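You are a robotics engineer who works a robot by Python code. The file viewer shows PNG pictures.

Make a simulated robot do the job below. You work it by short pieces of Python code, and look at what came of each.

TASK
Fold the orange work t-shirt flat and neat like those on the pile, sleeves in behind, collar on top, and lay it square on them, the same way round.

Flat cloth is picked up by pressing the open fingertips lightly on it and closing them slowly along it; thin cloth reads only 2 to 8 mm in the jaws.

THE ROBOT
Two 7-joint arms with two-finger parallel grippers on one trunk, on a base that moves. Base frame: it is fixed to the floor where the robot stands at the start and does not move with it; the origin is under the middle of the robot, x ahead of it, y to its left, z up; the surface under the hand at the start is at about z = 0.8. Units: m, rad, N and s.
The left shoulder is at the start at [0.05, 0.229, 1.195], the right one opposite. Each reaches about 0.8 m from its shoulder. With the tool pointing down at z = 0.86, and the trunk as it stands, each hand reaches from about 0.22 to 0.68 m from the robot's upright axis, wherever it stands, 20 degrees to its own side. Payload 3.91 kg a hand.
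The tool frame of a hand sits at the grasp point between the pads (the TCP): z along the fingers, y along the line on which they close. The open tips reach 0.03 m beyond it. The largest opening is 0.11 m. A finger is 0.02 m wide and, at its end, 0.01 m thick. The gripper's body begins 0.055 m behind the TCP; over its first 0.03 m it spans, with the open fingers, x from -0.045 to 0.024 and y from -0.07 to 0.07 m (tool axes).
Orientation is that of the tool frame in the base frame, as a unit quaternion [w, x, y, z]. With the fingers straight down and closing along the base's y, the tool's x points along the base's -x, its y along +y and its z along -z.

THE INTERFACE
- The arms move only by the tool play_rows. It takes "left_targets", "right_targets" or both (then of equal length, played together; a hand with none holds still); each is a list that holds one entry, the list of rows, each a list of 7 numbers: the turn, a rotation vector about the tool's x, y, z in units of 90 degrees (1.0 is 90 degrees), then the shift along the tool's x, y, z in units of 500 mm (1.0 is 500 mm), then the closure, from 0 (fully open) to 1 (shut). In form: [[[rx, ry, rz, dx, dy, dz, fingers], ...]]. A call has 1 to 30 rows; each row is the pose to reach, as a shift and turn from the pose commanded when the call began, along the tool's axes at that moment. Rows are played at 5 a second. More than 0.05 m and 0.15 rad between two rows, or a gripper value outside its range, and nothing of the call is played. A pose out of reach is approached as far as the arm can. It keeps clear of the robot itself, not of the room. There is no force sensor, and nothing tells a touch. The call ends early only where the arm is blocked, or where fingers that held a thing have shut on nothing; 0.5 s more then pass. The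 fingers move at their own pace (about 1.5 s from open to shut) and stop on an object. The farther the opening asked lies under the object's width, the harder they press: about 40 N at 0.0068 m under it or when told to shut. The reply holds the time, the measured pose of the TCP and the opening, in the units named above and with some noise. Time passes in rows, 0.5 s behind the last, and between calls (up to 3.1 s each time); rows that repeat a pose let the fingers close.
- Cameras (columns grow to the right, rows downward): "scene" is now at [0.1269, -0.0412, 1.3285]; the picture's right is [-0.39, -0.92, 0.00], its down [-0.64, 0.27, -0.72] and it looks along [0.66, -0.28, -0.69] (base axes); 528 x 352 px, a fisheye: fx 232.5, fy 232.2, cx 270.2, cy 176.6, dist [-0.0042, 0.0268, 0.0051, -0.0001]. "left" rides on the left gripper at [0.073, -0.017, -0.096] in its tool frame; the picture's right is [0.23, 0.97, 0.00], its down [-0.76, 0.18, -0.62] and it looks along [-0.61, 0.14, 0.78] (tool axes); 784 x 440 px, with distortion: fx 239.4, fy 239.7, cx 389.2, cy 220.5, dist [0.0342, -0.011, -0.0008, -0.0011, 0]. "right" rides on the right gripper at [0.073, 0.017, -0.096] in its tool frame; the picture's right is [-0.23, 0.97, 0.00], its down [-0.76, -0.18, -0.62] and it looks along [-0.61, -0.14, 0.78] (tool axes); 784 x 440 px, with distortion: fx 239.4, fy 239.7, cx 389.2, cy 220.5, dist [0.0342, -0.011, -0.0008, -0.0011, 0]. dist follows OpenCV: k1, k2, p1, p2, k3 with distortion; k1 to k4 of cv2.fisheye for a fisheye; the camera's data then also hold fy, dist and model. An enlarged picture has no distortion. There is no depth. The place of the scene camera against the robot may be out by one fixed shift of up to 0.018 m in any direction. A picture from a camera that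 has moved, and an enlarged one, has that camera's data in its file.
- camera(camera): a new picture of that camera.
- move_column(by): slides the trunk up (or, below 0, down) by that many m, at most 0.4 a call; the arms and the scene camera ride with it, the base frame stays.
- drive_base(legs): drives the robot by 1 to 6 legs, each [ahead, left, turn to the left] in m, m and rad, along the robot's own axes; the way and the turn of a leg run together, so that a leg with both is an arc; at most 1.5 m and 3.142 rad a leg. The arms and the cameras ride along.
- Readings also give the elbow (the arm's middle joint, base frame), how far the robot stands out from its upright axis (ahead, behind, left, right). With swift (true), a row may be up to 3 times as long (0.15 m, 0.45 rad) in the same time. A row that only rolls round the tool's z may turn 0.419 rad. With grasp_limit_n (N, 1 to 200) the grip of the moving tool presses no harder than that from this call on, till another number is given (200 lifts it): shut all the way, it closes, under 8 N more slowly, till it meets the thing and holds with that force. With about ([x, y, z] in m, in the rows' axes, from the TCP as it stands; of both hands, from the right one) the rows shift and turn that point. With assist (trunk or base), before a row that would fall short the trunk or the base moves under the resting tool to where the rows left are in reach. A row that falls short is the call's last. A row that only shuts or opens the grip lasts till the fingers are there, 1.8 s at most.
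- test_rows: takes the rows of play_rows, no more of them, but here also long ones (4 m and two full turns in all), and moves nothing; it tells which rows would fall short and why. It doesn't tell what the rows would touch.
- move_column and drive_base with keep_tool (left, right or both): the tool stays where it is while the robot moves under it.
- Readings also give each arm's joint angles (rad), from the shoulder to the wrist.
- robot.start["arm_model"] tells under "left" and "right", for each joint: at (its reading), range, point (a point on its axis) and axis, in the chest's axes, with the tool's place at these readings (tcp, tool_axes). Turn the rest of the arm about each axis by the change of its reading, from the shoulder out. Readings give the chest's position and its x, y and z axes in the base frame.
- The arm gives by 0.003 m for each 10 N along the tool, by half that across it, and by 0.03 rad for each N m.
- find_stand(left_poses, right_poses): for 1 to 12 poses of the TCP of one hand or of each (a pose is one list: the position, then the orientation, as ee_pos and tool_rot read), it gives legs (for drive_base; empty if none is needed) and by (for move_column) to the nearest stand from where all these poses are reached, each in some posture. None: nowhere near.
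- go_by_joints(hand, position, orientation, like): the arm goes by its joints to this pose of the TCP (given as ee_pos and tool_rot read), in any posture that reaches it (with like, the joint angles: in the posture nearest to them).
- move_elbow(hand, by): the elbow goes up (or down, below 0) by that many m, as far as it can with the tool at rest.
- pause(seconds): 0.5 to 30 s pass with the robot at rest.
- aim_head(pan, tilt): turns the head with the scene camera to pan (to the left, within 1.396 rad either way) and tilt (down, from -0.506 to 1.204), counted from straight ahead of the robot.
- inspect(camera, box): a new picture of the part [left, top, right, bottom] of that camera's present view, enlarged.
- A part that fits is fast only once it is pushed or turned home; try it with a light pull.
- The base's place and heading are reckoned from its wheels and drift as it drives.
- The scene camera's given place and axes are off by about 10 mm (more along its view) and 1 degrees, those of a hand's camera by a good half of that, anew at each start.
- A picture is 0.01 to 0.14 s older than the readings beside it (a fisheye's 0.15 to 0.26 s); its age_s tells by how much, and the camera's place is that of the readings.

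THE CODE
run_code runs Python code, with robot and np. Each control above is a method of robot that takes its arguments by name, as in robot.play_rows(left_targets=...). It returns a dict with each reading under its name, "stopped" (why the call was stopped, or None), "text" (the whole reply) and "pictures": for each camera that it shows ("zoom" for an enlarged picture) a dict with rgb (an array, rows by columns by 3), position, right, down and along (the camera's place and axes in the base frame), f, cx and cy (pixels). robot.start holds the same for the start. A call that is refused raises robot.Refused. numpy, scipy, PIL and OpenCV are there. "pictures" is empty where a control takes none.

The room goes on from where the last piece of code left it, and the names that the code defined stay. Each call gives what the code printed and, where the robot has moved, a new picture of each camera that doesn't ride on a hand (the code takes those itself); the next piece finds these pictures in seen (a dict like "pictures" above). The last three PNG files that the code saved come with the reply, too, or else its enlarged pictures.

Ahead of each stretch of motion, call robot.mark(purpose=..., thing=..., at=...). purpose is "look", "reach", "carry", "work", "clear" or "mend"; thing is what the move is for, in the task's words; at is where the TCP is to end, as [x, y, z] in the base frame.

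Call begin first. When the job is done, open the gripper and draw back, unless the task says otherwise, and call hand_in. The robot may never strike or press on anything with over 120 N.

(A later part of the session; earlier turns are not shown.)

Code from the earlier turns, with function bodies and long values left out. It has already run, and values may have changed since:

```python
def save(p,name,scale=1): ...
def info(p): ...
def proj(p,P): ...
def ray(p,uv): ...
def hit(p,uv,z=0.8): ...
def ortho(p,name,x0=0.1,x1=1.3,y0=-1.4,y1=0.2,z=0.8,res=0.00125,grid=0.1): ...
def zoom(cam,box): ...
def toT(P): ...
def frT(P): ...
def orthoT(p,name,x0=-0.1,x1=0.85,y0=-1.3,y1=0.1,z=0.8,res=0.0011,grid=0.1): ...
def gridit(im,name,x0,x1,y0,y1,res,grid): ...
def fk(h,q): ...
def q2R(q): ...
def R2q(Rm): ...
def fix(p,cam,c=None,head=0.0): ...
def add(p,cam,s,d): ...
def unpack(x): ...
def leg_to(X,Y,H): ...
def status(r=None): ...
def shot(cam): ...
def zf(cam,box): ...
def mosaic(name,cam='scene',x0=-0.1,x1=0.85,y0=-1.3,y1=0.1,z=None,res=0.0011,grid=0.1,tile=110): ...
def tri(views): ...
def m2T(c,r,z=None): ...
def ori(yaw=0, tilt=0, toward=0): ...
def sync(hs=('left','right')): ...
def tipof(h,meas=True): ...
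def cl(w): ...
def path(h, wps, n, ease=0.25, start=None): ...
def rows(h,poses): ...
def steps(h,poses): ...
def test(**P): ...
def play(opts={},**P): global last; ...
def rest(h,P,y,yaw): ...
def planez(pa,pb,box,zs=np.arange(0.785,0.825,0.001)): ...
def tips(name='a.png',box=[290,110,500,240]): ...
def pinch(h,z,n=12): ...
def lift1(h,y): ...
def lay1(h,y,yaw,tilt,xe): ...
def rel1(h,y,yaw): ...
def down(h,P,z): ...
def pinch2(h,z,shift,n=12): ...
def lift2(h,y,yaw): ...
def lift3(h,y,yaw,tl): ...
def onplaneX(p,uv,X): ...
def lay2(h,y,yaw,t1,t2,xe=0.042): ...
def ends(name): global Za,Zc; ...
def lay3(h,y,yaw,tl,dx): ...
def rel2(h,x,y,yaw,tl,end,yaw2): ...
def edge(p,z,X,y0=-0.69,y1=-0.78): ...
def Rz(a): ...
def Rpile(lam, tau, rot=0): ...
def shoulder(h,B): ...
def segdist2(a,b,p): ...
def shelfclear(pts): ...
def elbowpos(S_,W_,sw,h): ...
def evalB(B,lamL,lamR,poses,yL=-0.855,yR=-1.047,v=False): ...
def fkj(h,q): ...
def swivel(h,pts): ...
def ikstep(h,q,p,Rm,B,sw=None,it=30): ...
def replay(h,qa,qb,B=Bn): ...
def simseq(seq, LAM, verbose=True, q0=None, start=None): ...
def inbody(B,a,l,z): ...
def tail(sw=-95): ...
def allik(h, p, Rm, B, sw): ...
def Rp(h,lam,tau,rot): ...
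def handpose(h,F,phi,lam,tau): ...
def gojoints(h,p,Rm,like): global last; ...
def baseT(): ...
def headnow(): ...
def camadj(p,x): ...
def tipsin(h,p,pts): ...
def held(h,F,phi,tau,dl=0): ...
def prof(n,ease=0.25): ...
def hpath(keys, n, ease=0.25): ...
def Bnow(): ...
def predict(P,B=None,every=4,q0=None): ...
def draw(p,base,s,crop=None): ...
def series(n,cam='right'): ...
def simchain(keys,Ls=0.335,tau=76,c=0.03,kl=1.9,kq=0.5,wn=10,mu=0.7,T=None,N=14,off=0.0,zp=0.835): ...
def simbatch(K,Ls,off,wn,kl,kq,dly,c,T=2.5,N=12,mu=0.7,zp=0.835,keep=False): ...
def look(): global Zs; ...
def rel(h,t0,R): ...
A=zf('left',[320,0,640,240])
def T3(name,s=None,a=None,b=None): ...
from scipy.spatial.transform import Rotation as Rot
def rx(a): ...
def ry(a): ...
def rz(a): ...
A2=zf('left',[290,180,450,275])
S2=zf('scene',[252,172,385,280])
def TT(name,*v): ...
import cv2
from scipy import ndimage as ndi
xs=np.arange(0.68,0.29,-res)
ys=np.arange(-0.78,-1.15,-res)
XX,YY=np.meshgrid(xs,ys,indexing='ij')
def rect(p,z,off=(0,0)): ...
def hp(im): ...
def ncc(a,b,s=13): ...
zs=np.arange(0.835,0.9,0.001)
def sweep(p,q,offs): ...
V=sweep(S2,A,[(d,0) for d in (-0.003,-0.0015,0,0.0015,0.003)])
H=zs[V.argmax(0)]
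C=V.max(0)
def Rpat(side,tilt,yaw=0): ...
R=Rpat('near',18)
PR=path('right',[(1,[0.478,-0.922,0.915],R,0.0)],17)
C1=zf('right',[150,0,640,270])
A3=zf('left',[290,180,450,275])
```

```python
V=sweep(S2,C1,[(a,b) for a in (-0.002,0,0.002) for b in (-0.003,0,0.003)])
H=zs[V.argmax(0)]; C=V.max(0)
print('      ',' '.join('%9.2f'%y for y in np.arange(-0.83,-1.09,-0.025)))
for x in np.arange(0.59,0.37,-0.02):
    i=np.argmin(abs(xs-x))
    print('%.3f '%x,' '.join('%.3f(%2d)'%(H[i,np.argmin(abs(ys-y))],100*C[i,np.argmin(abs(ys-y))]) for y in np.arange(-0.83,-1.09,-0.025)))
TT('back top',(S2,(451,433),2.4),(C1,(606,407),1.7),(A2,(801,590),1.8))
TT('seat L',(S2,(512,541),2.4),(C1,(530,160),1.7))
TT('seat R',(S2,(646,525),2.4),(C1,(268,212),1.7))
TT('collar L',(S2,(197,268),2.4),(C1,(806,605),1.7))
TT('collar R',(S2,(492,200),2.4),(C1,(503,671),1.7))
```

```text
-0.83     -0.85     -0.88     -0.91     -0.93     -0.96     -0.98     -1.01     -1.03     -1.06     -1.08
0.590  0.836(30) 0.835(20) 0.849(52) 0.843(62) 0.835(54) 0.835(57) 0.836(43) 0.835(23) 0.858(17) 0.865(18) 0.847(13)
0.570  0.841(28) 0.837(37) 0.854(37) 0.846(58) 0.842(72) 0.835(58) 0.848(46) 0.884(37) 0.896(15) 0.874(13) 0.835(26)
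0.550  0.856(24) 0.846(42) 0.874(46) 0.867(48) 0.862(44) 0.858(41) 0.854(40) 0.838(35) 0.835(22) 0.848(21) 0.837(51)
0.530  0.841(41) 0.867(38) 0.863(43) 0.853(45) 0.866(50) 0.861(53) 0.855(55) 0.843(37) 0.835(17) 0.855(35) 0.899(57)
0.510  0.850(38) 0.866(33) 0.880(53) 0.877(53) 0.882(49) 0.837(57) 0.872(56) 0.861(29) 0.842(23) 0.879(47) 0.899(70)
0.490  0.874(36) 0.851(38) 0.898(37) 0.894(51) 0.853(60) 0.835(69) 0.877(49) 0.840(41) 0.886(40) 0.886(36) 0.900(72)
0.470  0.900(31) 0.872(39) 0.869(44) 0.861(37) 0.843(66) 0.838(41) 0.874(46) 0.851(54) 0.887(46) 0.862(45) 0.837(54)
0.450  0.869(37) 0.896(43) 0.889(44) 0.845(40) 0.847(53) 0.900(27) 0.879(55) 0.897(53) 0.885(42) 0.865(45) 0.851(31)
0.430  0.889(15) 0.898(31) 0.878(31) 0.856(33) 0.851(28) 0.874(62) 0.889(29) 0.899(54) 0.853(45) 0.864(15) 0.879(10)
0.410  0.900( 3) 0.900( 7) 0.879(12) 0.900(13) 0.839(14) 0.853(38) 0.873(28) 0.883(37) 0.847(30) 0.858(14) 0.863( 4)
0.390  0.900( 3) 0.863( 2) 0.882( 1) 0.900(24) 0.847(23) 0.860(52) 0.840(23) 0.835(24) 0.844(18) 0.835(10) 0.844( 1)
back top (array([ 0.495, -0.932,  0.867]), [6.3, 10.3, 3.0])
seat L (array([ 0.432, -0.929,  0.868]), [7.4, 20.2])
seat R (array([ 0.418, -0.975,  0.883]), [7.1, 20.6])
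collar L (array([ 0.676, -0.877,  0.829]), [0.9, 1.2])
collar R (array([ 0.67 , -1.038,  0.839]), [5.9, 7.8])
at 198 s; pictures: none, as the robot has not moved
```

```python
def tiprow(t,R,c): return (np.array(t,float)-0.03*R[:,2],R,c)
seq=[0.903,0.888,0.874,0.863,0.856,0.854,0.854,0.860,0.874,0.892,0.908,0.915]
PR=[tiprow([0.476,-0.922,z],R,0.0) for z in seq]
robot.mark(purpose="work",thing="orange work t-shirt",at=frT(PR[5][0]).tolist())
play(right=PR)
C2=zf('right',[150,0,640,270]); save(C2,'a.png',1.7)
A4=zf('left',[290,180,450,275]); save(A4,'b.png',1.8)
S4=zf('scene',[252,172,385,280]); save(S4,'c.png',2.0)
```

```text
right tip [0.4757, -0.921, 0.9161] err [-0.0003, 0.001, 0.0011] w 0.1098 elbow [ 0.12  -0.852  1.07 ] q [0.796, -0.051, 0.318, 1.065, -0.188, -1.511, -0.244]
at 201 s; pictures: scene, a.png, b.png, c.png
```

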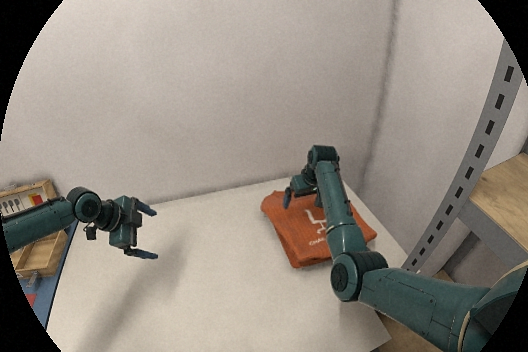

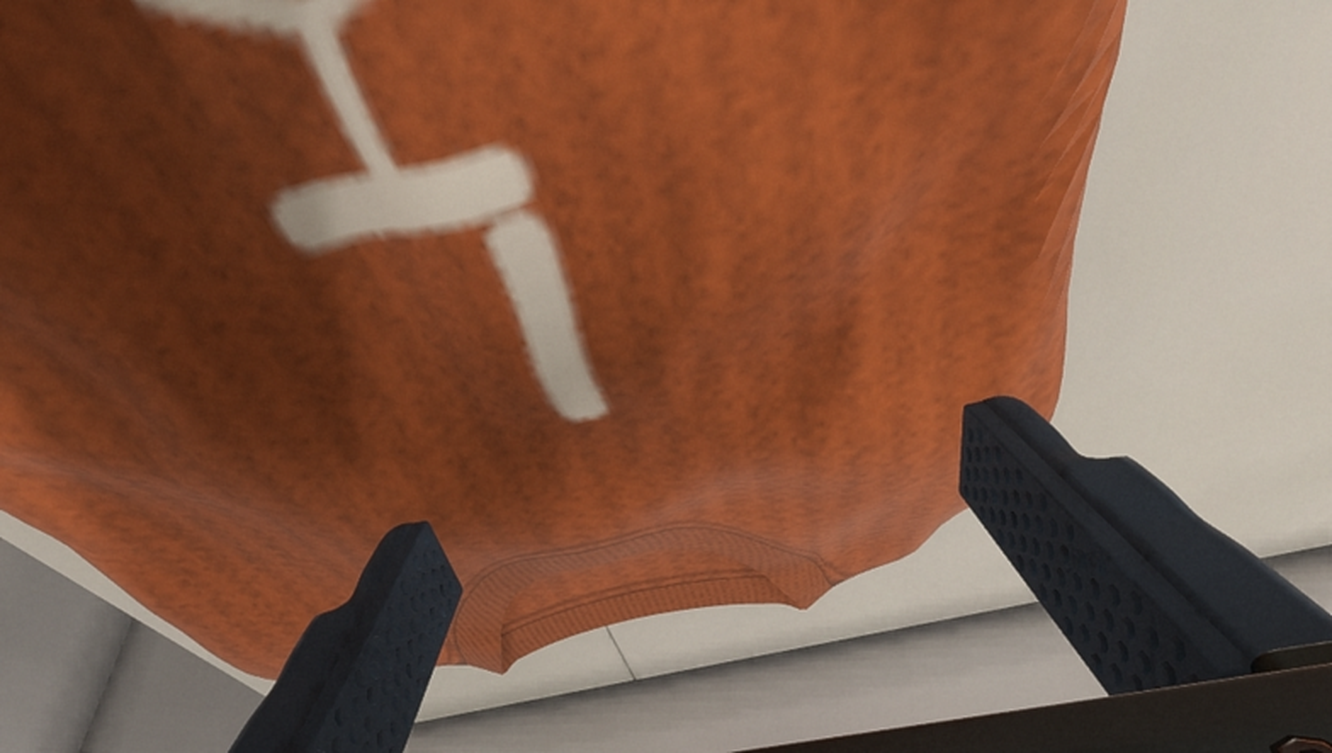

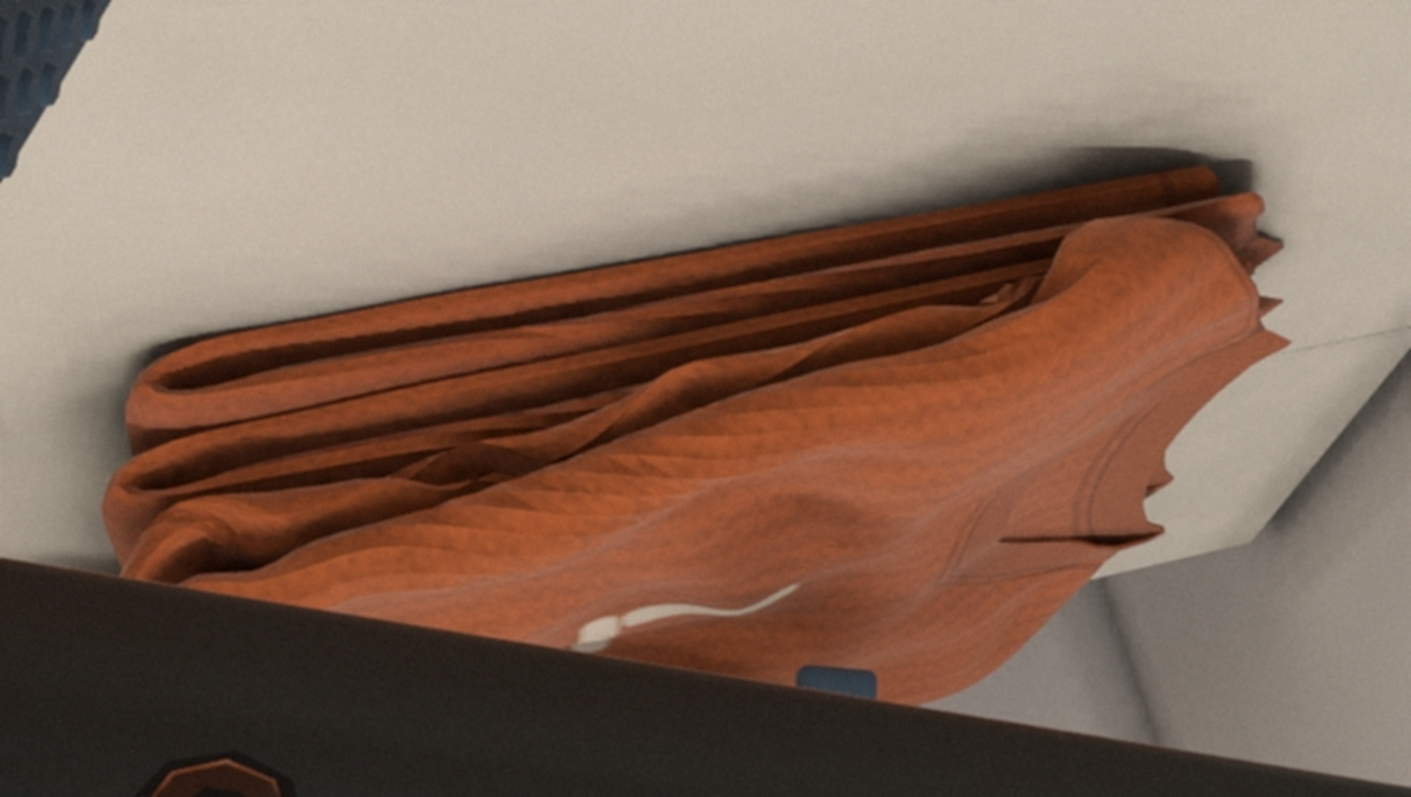

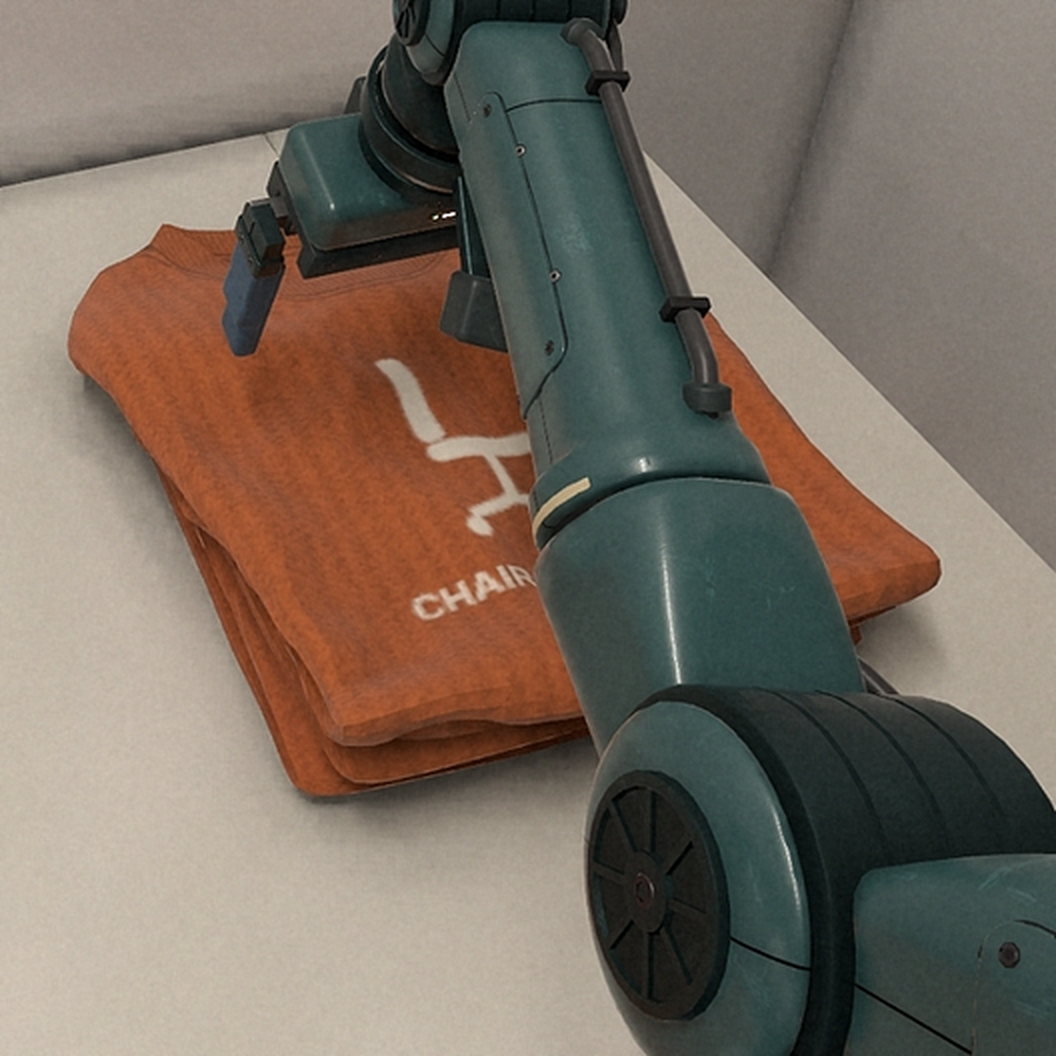

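```python
def hop(t0,t1,Ra,Rb,c0,c1,zup=0.893,nm=3):
    # from tip t0 (up or down) over to t1 and press; returns rows
    out=[]
    t0=np.array(t0,float); t1=np.array(t1,float)
    if t0[2]<0.87:
        out+= [tiprow([t0[0],t0[1],t0[2]+0.010],Ra,c0),tiprow([t0[0],t0[1],0.883],Ra,c0)]
    z0=max(t0[2],zup)
    rv=Rot.from_matrix(Rb@Ra.T).as_rotvec()
    for k in range(1,nm+1):
        s=k/(nm+0.0); s=0.5-0.5*np.cos(np.pi*(0.15+0.85*s)) if k<nm else 1
        t=t0+(t1-t0)*s; t[2]=z0+(zup-z0)*s+0.006*np.sin(np.pi*s)
        if k==nm: t[2]=zup-0.004
        out.append(tiprow(t,Rot.from_rotvec(rv*s).as_matrix()@Ra,c0+(c1-c0)*min(1,s*1.5)))
    out+=[tiprow([t1[0],t1[1],z],Rb,c1) for z in (0.873,t1[2]+0.006,t1[2],t1[2])]
    return out
c5=cl(0.05)
p0=[0.476,-0.922,0.915]; p1=[0.530,-0.925,0.853]; p2=[0.405,-0.888,0.852]; p3=[0.338,-0.882,0.851]
PR=hop(p0,p1,R,R,0,0,nm=3)+hop(p1,p2,R,R,0,c5,nm=5)+hop(p2,p3,R,R,c5,c5,nm=3)
PR+=[tiprow([p3[0],p3[1],z],R,c5) for z in (0.862,0.885,0.90)]
print(len(PR))
predict({'right':PR},every=3)
print(test(right=PR[:30]))
```

```text
30
r 2 [ 1.09  0.05  0.31  0.38 -0.2  -1.16 -0.17] err 0.000 lim 0.35 sw -105 E [ 0.169 -0.882  1.149] reach 0.606 clear 0.100
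r 5 [ 1.13  0.08  0.32  0.19 -0.21 -1.   -0.16] err 0.007 lim 0.16 sw -105 E [ 0.172 -0.891  1.159] reach 0.611 clear 0.093
r 8 [ 1.11  0.06  0.33  0.33 -0.22 -1.12 -0.17] err 0.000 lim 0.29 sw -106 E [ 0.171 -0.884  1.154] reach 0.608 clear 0.098
r 11 [ 0.65 -0.13  0.32  1.28 -0.22 -1.56 -0.26] err 0.000 lim 0.27 sw -107 E [ 0.085 -0.826  1.039] reach 0.514 clear 0.119
r 14 [ 0.52 -0.17  0.31  1.4  -0.23 -1.55 -0.27] err 0.000 lim 0.23 sw -108 E [ 0.053 -0.813  1.017] reach 0.492 clear 0.119
r 17 [ 0.5  -0.17  0.31  1.36 -0.22 -1.49 -0.26] err 0.000 lim 0.23 sw -108 E [ 0.049 -0.815  1.014] reach 0.500 clear 0.119
r 20 [ 0.46 -0.2   0.29  1.58 -0.24 -1.67 -0.29] err 0.000 lim 0.20 sw -108 E [ 0.038 -0.804  1.009] reach 0.457 clear 0.119
r 23 [ 0.32 -0.24  0.29  1.71 -0.23 -1.64 -0.31] err 0.000 lim 0.17 sw -109 E [-0.003 -0.794  0.992] reach 0.430 clear 0.119
r 26 [ 0.29 -0.23  0.3   1.66 -0.22 -1.57 -0.31] err 0.000 lim 0.17 sw -109 E [-0.009 -0.796  0.989] reach 0.441 clear 0.119
r 29 [ 0.35 -0.24  0.28  1.76 -0.24 -1.72 -0.31] err 0.000 lim 0.16 sw -109 E [ 0.006 -0.794  0.996] reach 0.419 clear 0.119
right max step (np.float64(0.033), 0.0)
right hand would fall short: row 5, 6, 7, 21, 22, 23, 24, 25, 26, 27, 28, 29, 30 (row 5: joint 4 at its end (1 is at the shoulder); short by 0.008 m and 0.0 rad; another posture of the arm reaches the last pose; with assist the robot looks for a place from which the rows are in reach)
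None
at 201 s; pictures: scene
```

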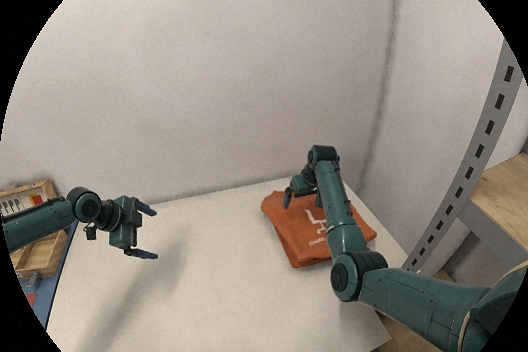

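```python
R3=Rpat('near',30)
p1=[0.528,-0.925,0.854]; p2=[0.405,-0.888,0.853]; p3=[0.338,-0.882,0.852]
PR=hop(p0,p1,R,R3,0,0,nm=3)+hop(p1,p2,R3,R3,0,c5,nm=5)+hop(p2,p3,R3,R3,c5,c5,nm=3)
PR+=[tiprow([p3[0],p3[1],z],R3,c5) for z in (0.862,0.885,0.90)]
predict({'right':PR},every=3)
print(test(right=PR))
```

```text
r 2 [ 0.82 -0.02  0.34  0.86 -0.13 -1.14 -0.26] err 0.000 lim 0.38 sw -105 E [ 0.124 -0.86   1.076] reach 0.571 clear 0.115
r 5 [ 0.82 -0.01  0.34  0.74 -0.13 -1.02 -0.26] err 0.000 lim 0.39 sw -105 E [ 0.125 -0.865  1.076] reach 0.583 clear 0.111
r 8 [ 0.82 -0.02  0.34  0.84 -0.13 -1.12 -0.26] err 0.000 lim 0.38 sw -105 E [ 0.124 -0.861  1.076] reach 0.573 clear 0.114
r 11 [ 0.49 -0.16  0.31  1.46 -0.15 -1.39 -0.29] err 0.000 lim 0.24 sw -107 E [ 0.047 -0.818  1.012] reach 0.481 clear 0.119
r 14 [ 0.37 -0.2   0.3   1.56 -0.15 -1.36 -0.3 ] err 0.000 lim 0.20 sw -108 E [ 0.014 -0.806  0.996] reach 0.461 clear 0.119
r 17 [ 0.36 -0.19  0.31  1.51 -0.14 -1.3  -0.3 ] err 0.000 lim 0.21 sw -108 E [ 0.009 -0.808  0.994] reach 0.471 clear 0.119
r 20 [ 0.32 -0.22  0.29  1.73 -0.15 -1.47 -0.31] err 0.000 lim 0.18 sw -108 E [-0.002 -0.798  0.991] reach 0.426 clear 0.119
r 23 [ 0.17 -0.26  0.28  1.83 -0.13 -1.42 -0.33] err 0.000 lim 0.15 sw -109 E [-0.045 -0.788  0.98 ] reach 0.403 clear 0.119
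r 26 [ 0.15 -0.25  0.29  1.78 -0.12 -1.35 -0.33] err 0.000 lim 0.15 sw -109 E [-0.051 -0.789  0.978] reach 0.414 clear 0.119
r 29 [ 0.2  -0.26  0.27  1.89 -0.15 -1.51 -0.33] err 0.000 lim 0.14 sw -109 E [-0.036 -0.787  0.982] reach 0.389 clear 0.119
right max step (np.float64(0.033), 0.088)
every row is in reach
None
at 201 s; pictures: scene
```

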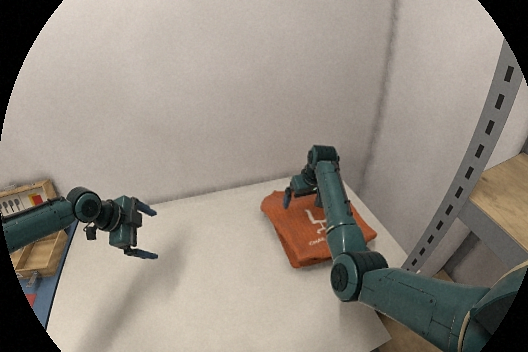

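```python
robot.mark(purpose="work",thing="orange work t-shirt",at=frT(PR[-4][0]).tolist())
play(right=PR)
C3=shot('right'); save(C3,'a.png',1.7)
A5=zf('left',[290,180,450,275]); save(A5,'b.png',1.8)
S5=zf('scene',[252,172,385,280]); save(S5,'c.png',2.0)
```

```text
right tip [0.3379, -0.8804, 0.9008] err [-0.0001, 0.0016, 0.0008] w 0.0499 elbow [-0.047 -0.861  0.97 ] q [0.157, -0.005, 0.066, 1.897, 0.016, -1.527, -0.054]
at 208 s; pictures: scene, a.png, b.png, c.png
```

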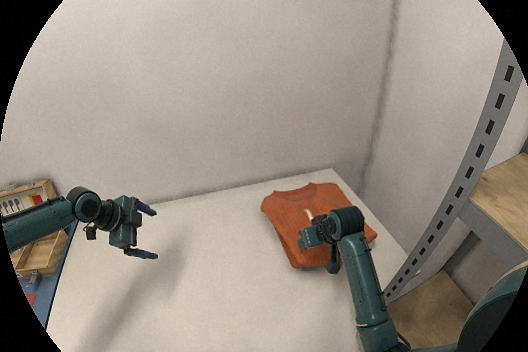

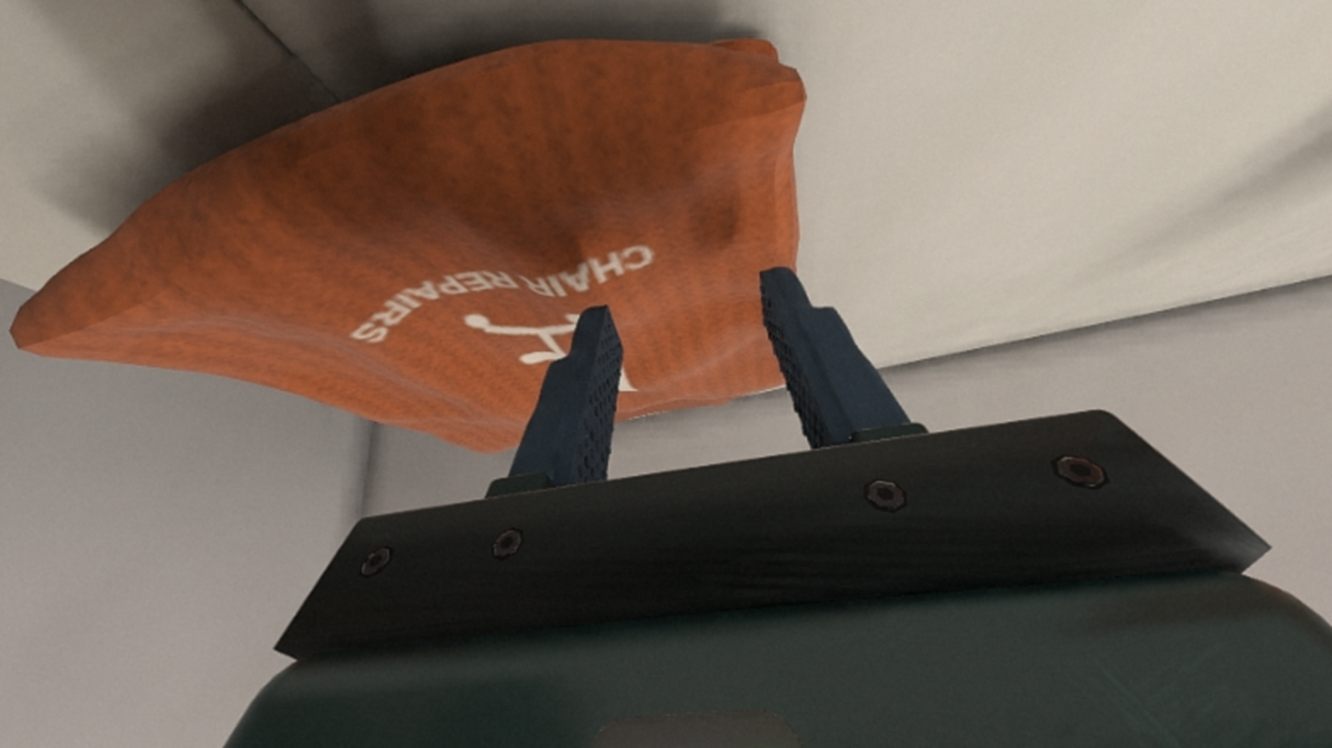

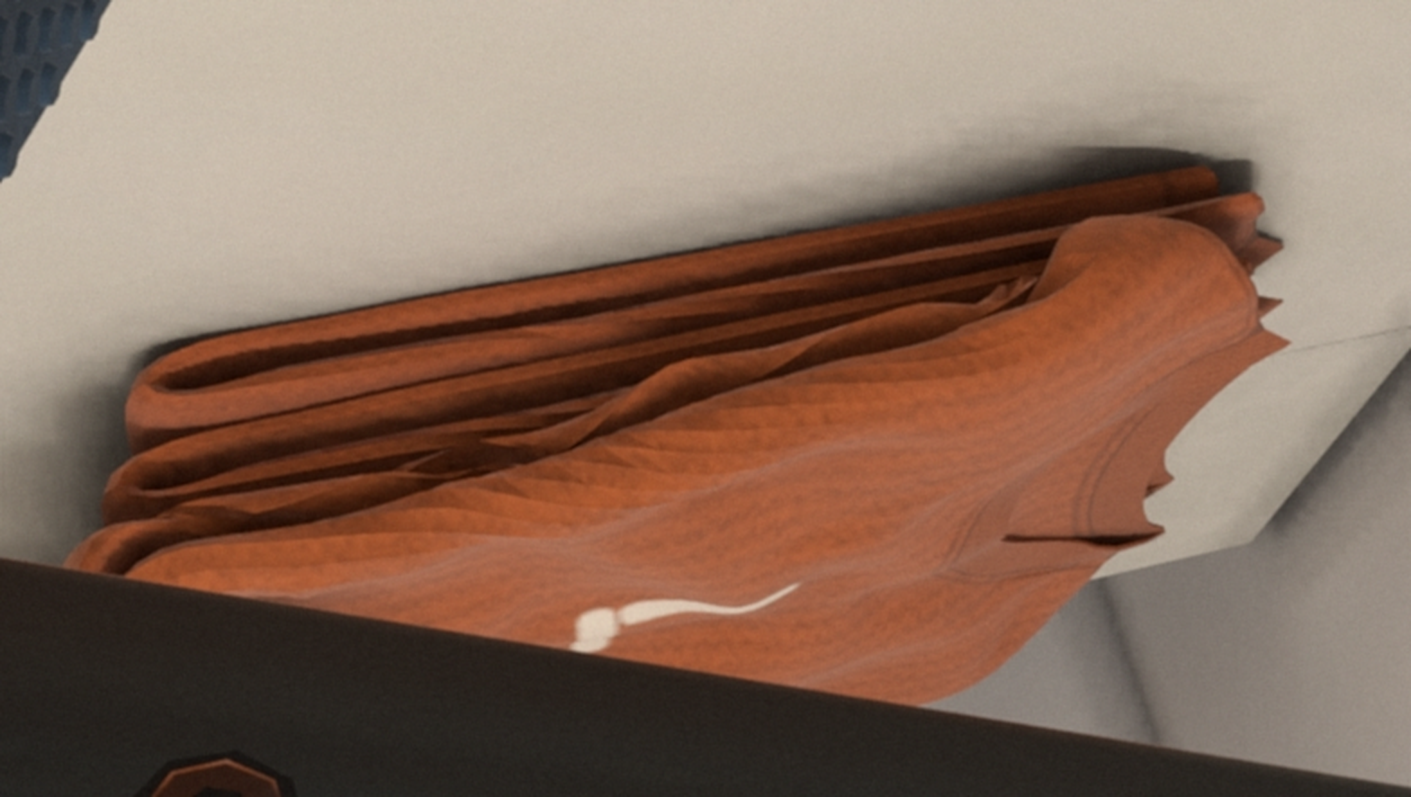

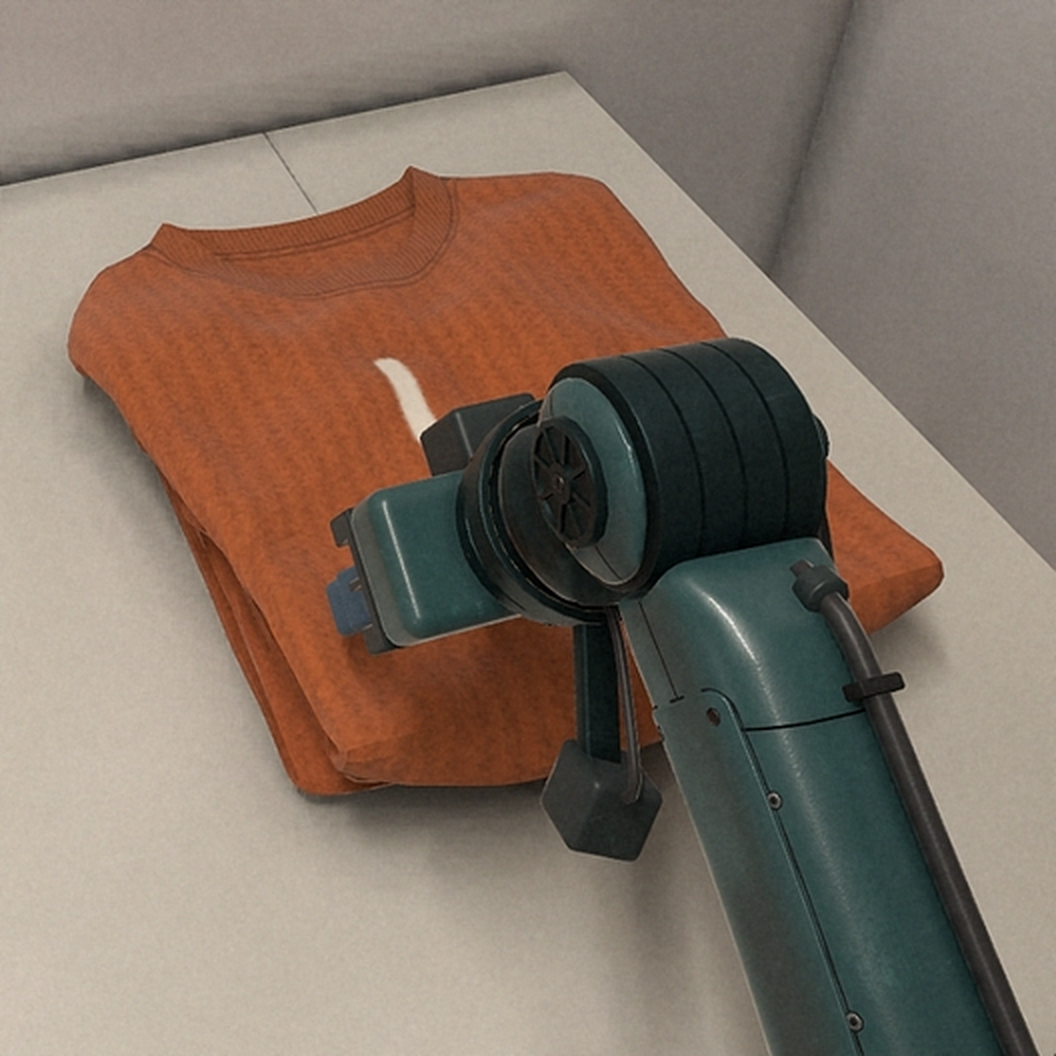

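```python
C4=zf('right',[0,90,200,290]); save(C4,'a.png',1.6)
TT('NR corner',(S5,(941,566),2.0),(C3,(12,335),1.7))
TT('NL corner',(S5,(345,762),2.0),(C3,(803,88),1.7))
TT('C',(S2,(512,730),2.4),(C3,(637,258),1.7))
TT('S',(S2,(834,634),2.4),(C3,(370,332),1.7))
TT('rwheel',(S2,(701,620),2.4),(C3,(478,321),1.7))
TT('shoulder R',(S5,(600,180),2.0),(C3,(490,452),1.7))
R4=Rpat('near',42,-58)
print(np.round(R4,2))
c3=cl(0.035)
p3u=[0.338,-0.882,0.90]; p4=[0.338,-1.078,0.853]
PR=hop(p3u,p4,R3,R4,c5,c3,zup=0.90,nm=11)
PR+=[tiprow([p4[0],p4[1],z],R4,c3) for z in (0.863,0.885,0.90)]
predict({'right':PR},every=2)
print(test(right=PR))
```

```text
NR corner (array([ 0.285, -1.074,  0.902]), [5.4, 10.9])
NL corner (array([ 0.308, -0.827,  0.857]), [1.2, 2.0])
C (array([ 0.369, -0.895,  0.852]), [3.7, 3.9])
S (array([ 0.344, -1.007,  0.885]), [6.4, 8.5])
rwheel (array([ 0.38 , -0.981,  0.864]), [7.4, 7.8])
shoulder R (array([ 0.575, -1.101,  0.88 ]), [4.9, 3.4])
[[-0.39  0.85  0.35]
 [ 0.63  0.53 -0.57]
 [-0.67  0.   -0.74]]
r 1 [ 0.15 -0.01  0.12  1.9  -0.09 -1.49  0.06] err 0.000 lim 0.39 sw -92 E [-0.05  -0.86   0.969] reach 0.386 clear 0.096
r 3 [ 0.16 -0.03  0.18  1.88 -0.23 -1.44  0.21] err 0.000 lim 0.37 sw -93 E [-0.047 -0.856  0.97 ] reach 0.391 clear 0.087
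r 5 [ 0.19 -0.04  0.24  1.82 -0.37 -1.39  0.37] err 0.000 lim 0.36 sw -95 E [-0.037 -0.853  0.972] reach 0.406 clear 0.079
r 7 [ 0.24 -0.05  0.3   1.74 -0.49 -1.35  0.53] err 0.000 lim 0.36 sw -97 E [-0.023 -0.853  0.976] reach 0.424 clear 0.072
r 9 [ 0.27 -0.04  0.33  1.68 -0.56 -1.33  0.62] err 0.000 lim 0.36 sw -98 E [-0.013 -0.855  0.979] reach 0.437 clear 0.068
r 11 [ 0.26 -0.04  0.34  1.61 -0.58 -1.25  0.68] err 0.000 lim 0.36 sw -98 E [-0.018 -0.855  0.978] reach 0.453 clear 0.067
r 13 [ 0.24 -0.04  0.34  1.55 -0.58 -1.2   0.72] err 0.000 lim 0.36 sw -97 E [-0.022 -0.856  0.977] reach 0.463 clear 0.066
r 15 [ 0.25 -0.04  0.34  1.58 -0.58 -1.22  0.7 ] err 0.000 lim 0.36 sw -98 E [-0.02  -0.856  0.977] reach 0.458 clear 0.067
r 17 [ 0.28 -0.04  0.33  1.67 -0.57 -1.32  0.64] err 0.000 lim 0.36 sw -98 E [-0.012 -0.855  0.98 ] reach 0.439 clear 0.068
right max step (np.float64(0.023), 0.126)
every row is in reach
None
at 208 s; pictures: scene, a.png
```

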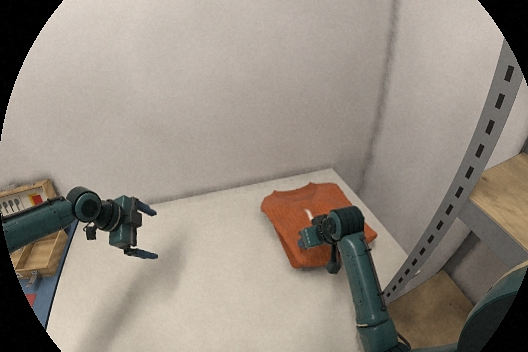

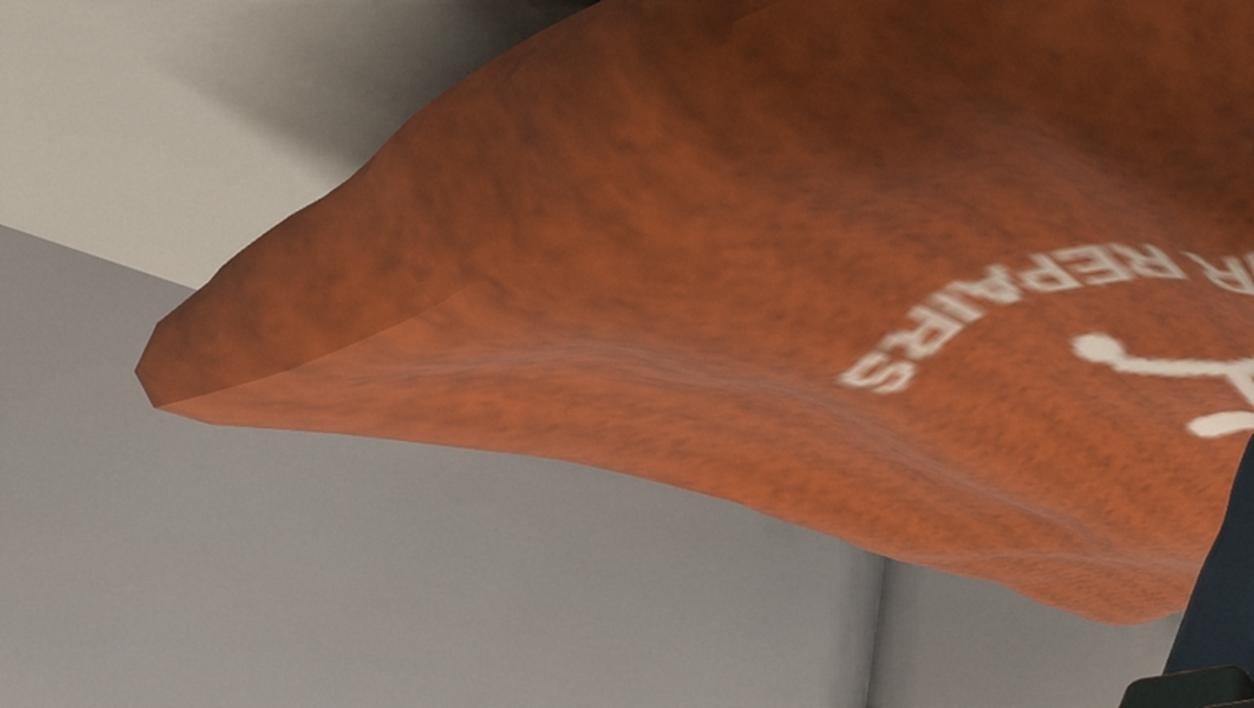

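```python
R4=Rpat('near',41,-66)
p4=[0.336,-1.078,0.852]
PR=hop(p3u,p4,R3,R4,c5,c3,zup=0.902,nm=12)
PR+=[tiprow([p4[0],p4[1],z],R4,c3) for z in (0.863,0.885,0.90)]
predict({'right':PR},every=3)
print(test(right=PR))
robot.mark(purpose="work",thing="orange work t-shirt",at=frT(PR[-4][0]).tolist())
play(right=PR)
C5=shot('right'); save(C5,'a.png',1.7)
A6=zf('left',[290,180,450,275]); save(A6,'b.png',1.8)
S6=zf('scene',[252,172,385,280]); save(S6,'c.png',2.0)
```

```text
r 2 [ 0.16 -0.03  0.14  1.9  -0.18 -1.49  0.15] err 0.000 lim 0.37 sw -93 E [-0.047 -0.854  0.97 ] reach 0.387 clear 0.097
r 5 [ 0.21 -0.06  0.22  1.82 -0.41 -1.43  0.41] err 0.000 lim 0.34 sw -96 E [-0.032 -0.846  0.974] reach 0.405 clear 0.090
r 8 [ 0.29 -0.06  0.3   1.69 -0.6  -1.4   0.65] err 0.000 lim 0.34 sw -99 E [-0.008 -0.847  0.982] reach 0.436 clear 0.083
r 11 [ 0.33 -0.06  0.33  1.61 -0.67 -1.38  0.77] err 0.000 lim 0.35 sw -100 E [ 0.003 -0.85   0.986] reach 0.452 clear 0.079
r 14 [ 0.3  -0.05  0.33  1.49 -0.67 -1.27  0.85] err 0.000 lim 0.35 sw -99 E [-0.006 -0.852  0.982] reach 0.475 clear 0.077
r 17 [ 0.32 -0.06  0.33  1.58 -0.67 -1.35  0.79] err 0.000 lim 0.35 sw -99 E [ 0.    -0.851  0.984] reach 0.458 clear 0.078
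r 18 [ 0.33 -0.06  0.33  1.61 -0.67 -1.39  0.76] err 0.000 lim 0.35 sw -100 E [ 0.004 -0.85   0.986] reach 0.451 clear 0.079
right max step (np.float64(0.025), 0.135)
every row is in reach
None
right tip [0.336, -1.0769, 0.9001] err [-0.0, 0.0011, 0.0001] w 0.0352 elbow [ 0.002 -0.859  0.985] q [0.321, -0.026, 0.297, 1.613, -0.639, -1.412, 0.792]
at 212 s; pictures: scene, a.png, b.png, c.png
```

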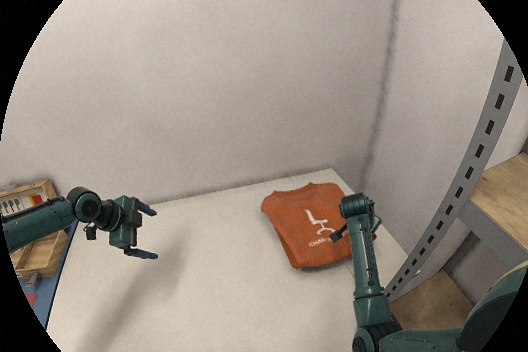

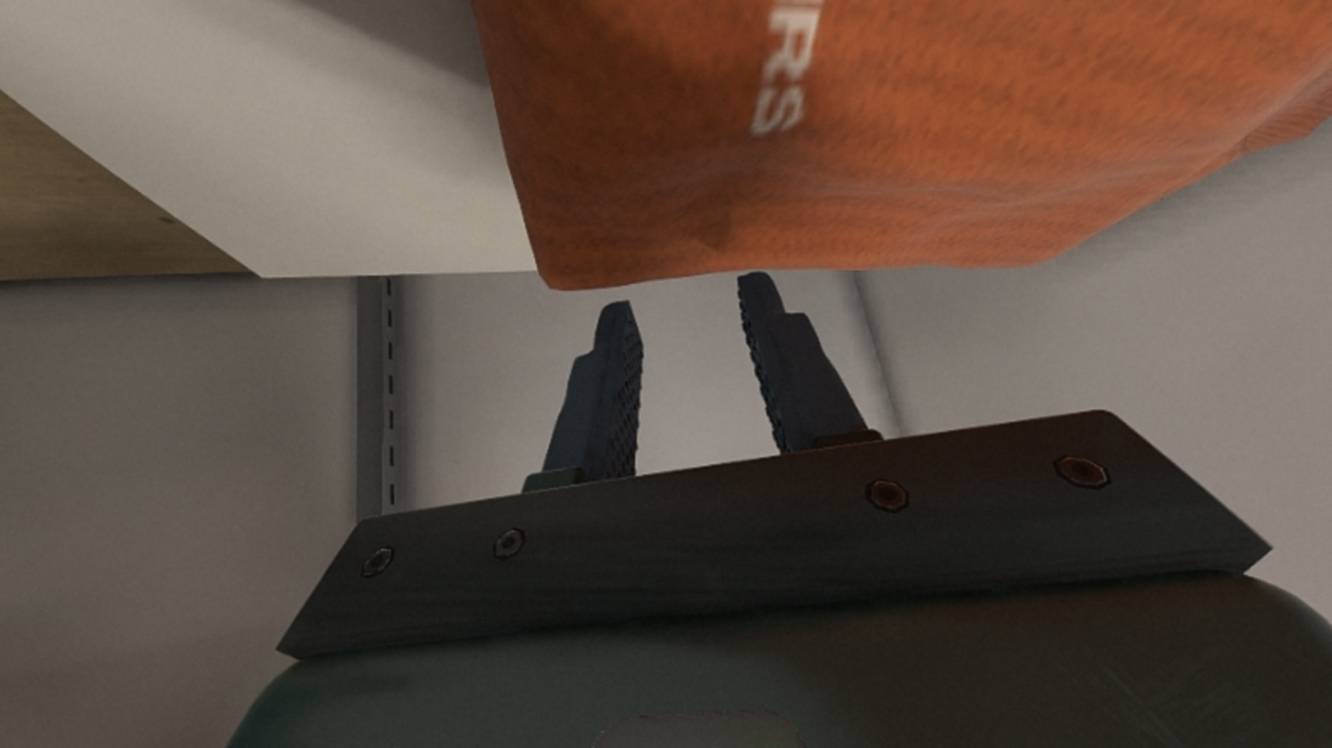

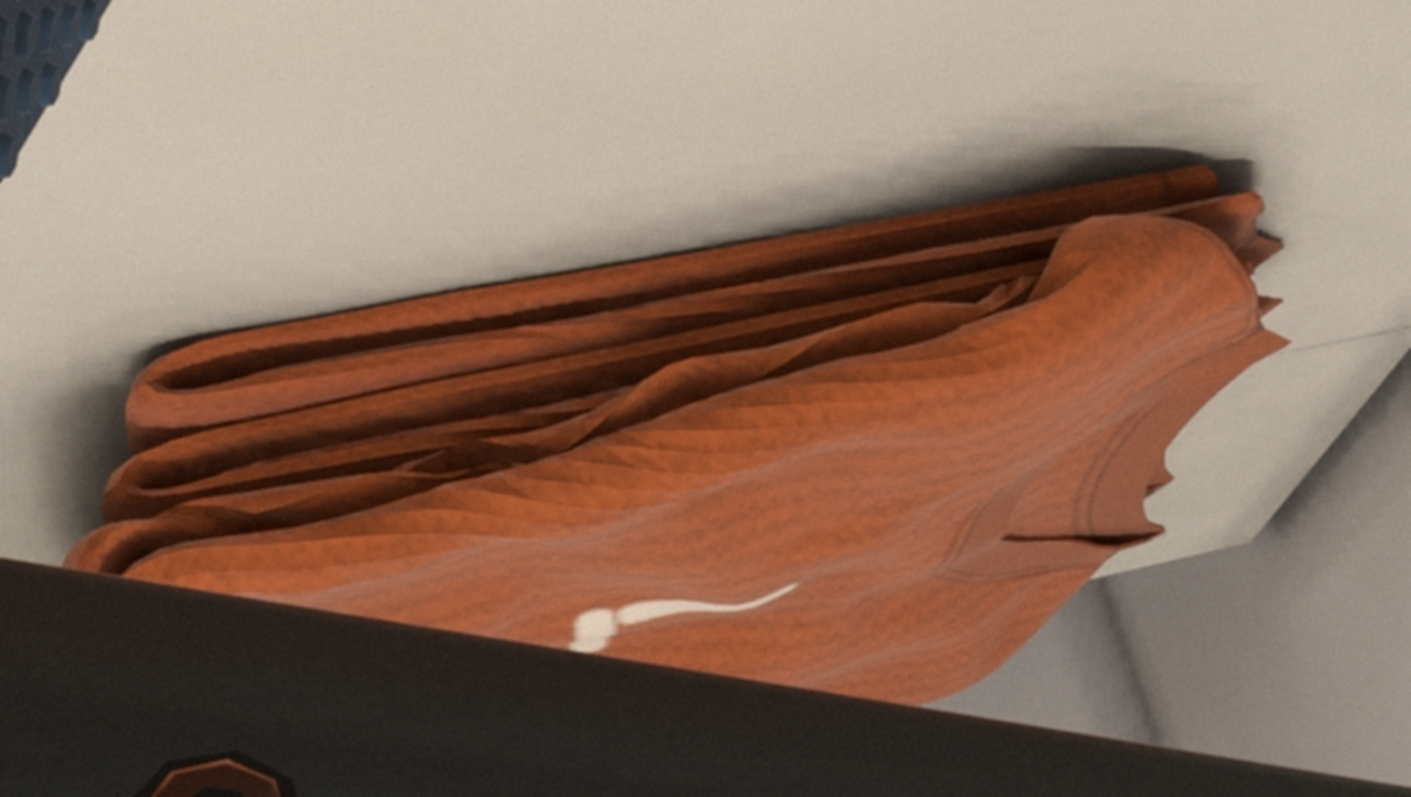

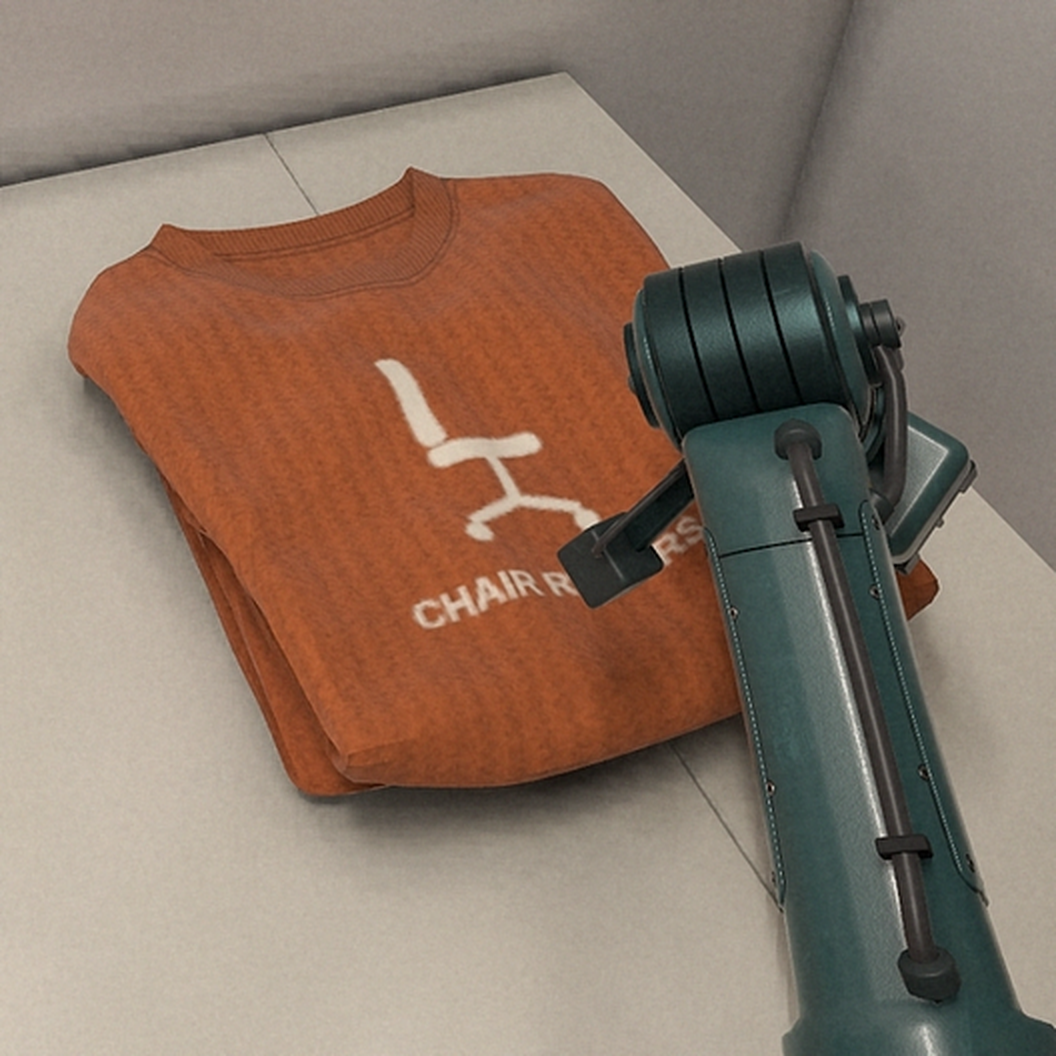

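```python
R5=Rpat('near',35,-35)
PR=path('right',[(0.3,[0.335,-0.98,0.945],None,0.45),(1,[0.30,-0.715,0.98],R5,0.0)],14)
predict({'right':PR},every=3)
print(test(right=PR))
```

```text
r 2 [ 0.33 -0.1   0.22  1.69 -0.72 -1.5   0.8 ] err 0.000 lim 0.30 sw -100 E [ 0.003 -0.835  0.987] reach 0.434 clear 0.110
r 5 [ 0.31 -0.23  0.06  1.79 -0.83 -1.62  0.79] err 0.000 lim 0.17 sw -104 E [-0.004 -0.79   0.992] reach 0.412 clear 0.118
r 8 [ 0.24 -0.35 -0.14  1.88 -0.86 -1.68  0.7 ] err 0.000 lim 0.05 sw -108 E [-0.026 -0.752  0.997] reach 0.392 clear 0.118
r 11 [ 0.2  -0.4  -0.36  1.88 -0.85 -1.75  0.71] err 0.000 lim 0.00 sw -107 E [-0.041 -0.734  1.   ] reach 0.393 clear 0.118
r 13 [ 0.2  -0.4  -0.44  1.86 -0.83 -1.78  0.74] err 0.000 lim 0.00 sw -105 E [-0.042 -0.732  1.   ] reach 0.397 clear 0.118
right max step (np.float64(0.035), 0.071)
every row is in reach
None
at 212 s; pictures: scene
```

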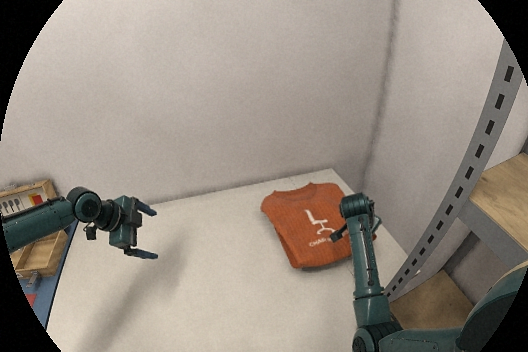

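```python
R5=Rpat('near',41,-30)
PR=path('right',[(0.3,[0.335,-0.98,0.945],None,0.45),(1,[0.31,-0.705,0.97],R5,0.0)],14)
print(test(right=PR))
robot.mark(purpose="clear",thing="orange work t-shirt",at=frT(PR[-1][0]).tolist())
play(right=PR)
status()
look()
```

```text
right max step (np.float64(0.036), 0.081)
every row is in reach
None
right tip [0.3107, -0.7035, 0.9711] err [0.0007, 0.0015, 0.0011] w 0.108 elbow [ 0.007 -0.823  0.991] q [0.36, -0.08, -0.731, 1.833, -0.524, -1.874, 1.035]
t 215.3 stopped None base [-0.166 -0.633  0.003] chest z 1.2737 out [0.64, 0.3, 0.5, 0.3]
left [0.4003, -0.4484, 1.0062] z [ 0.32 -0.39 -0.86] x [ 0.2   0.92 -0.34] w 0.108 elbow [ 0.115 -0.197  1.263] q [1.55, 0.787, -1.869, 1.529, 1.674, -0.735, -1.03]
right [0.2937, -0.6936, 0.9937] z [ 0.57 -0.33 -0.75] x [-0.65  0.38 -0.66] w 0.108 elbow [ 0.007 -0.823  0.991] q [0.36, -0.08, -0.731, 1.833, -0.524, -1.874, 1.035]
at 215 s; pictures: scene, a.png, c.png, b.png
```

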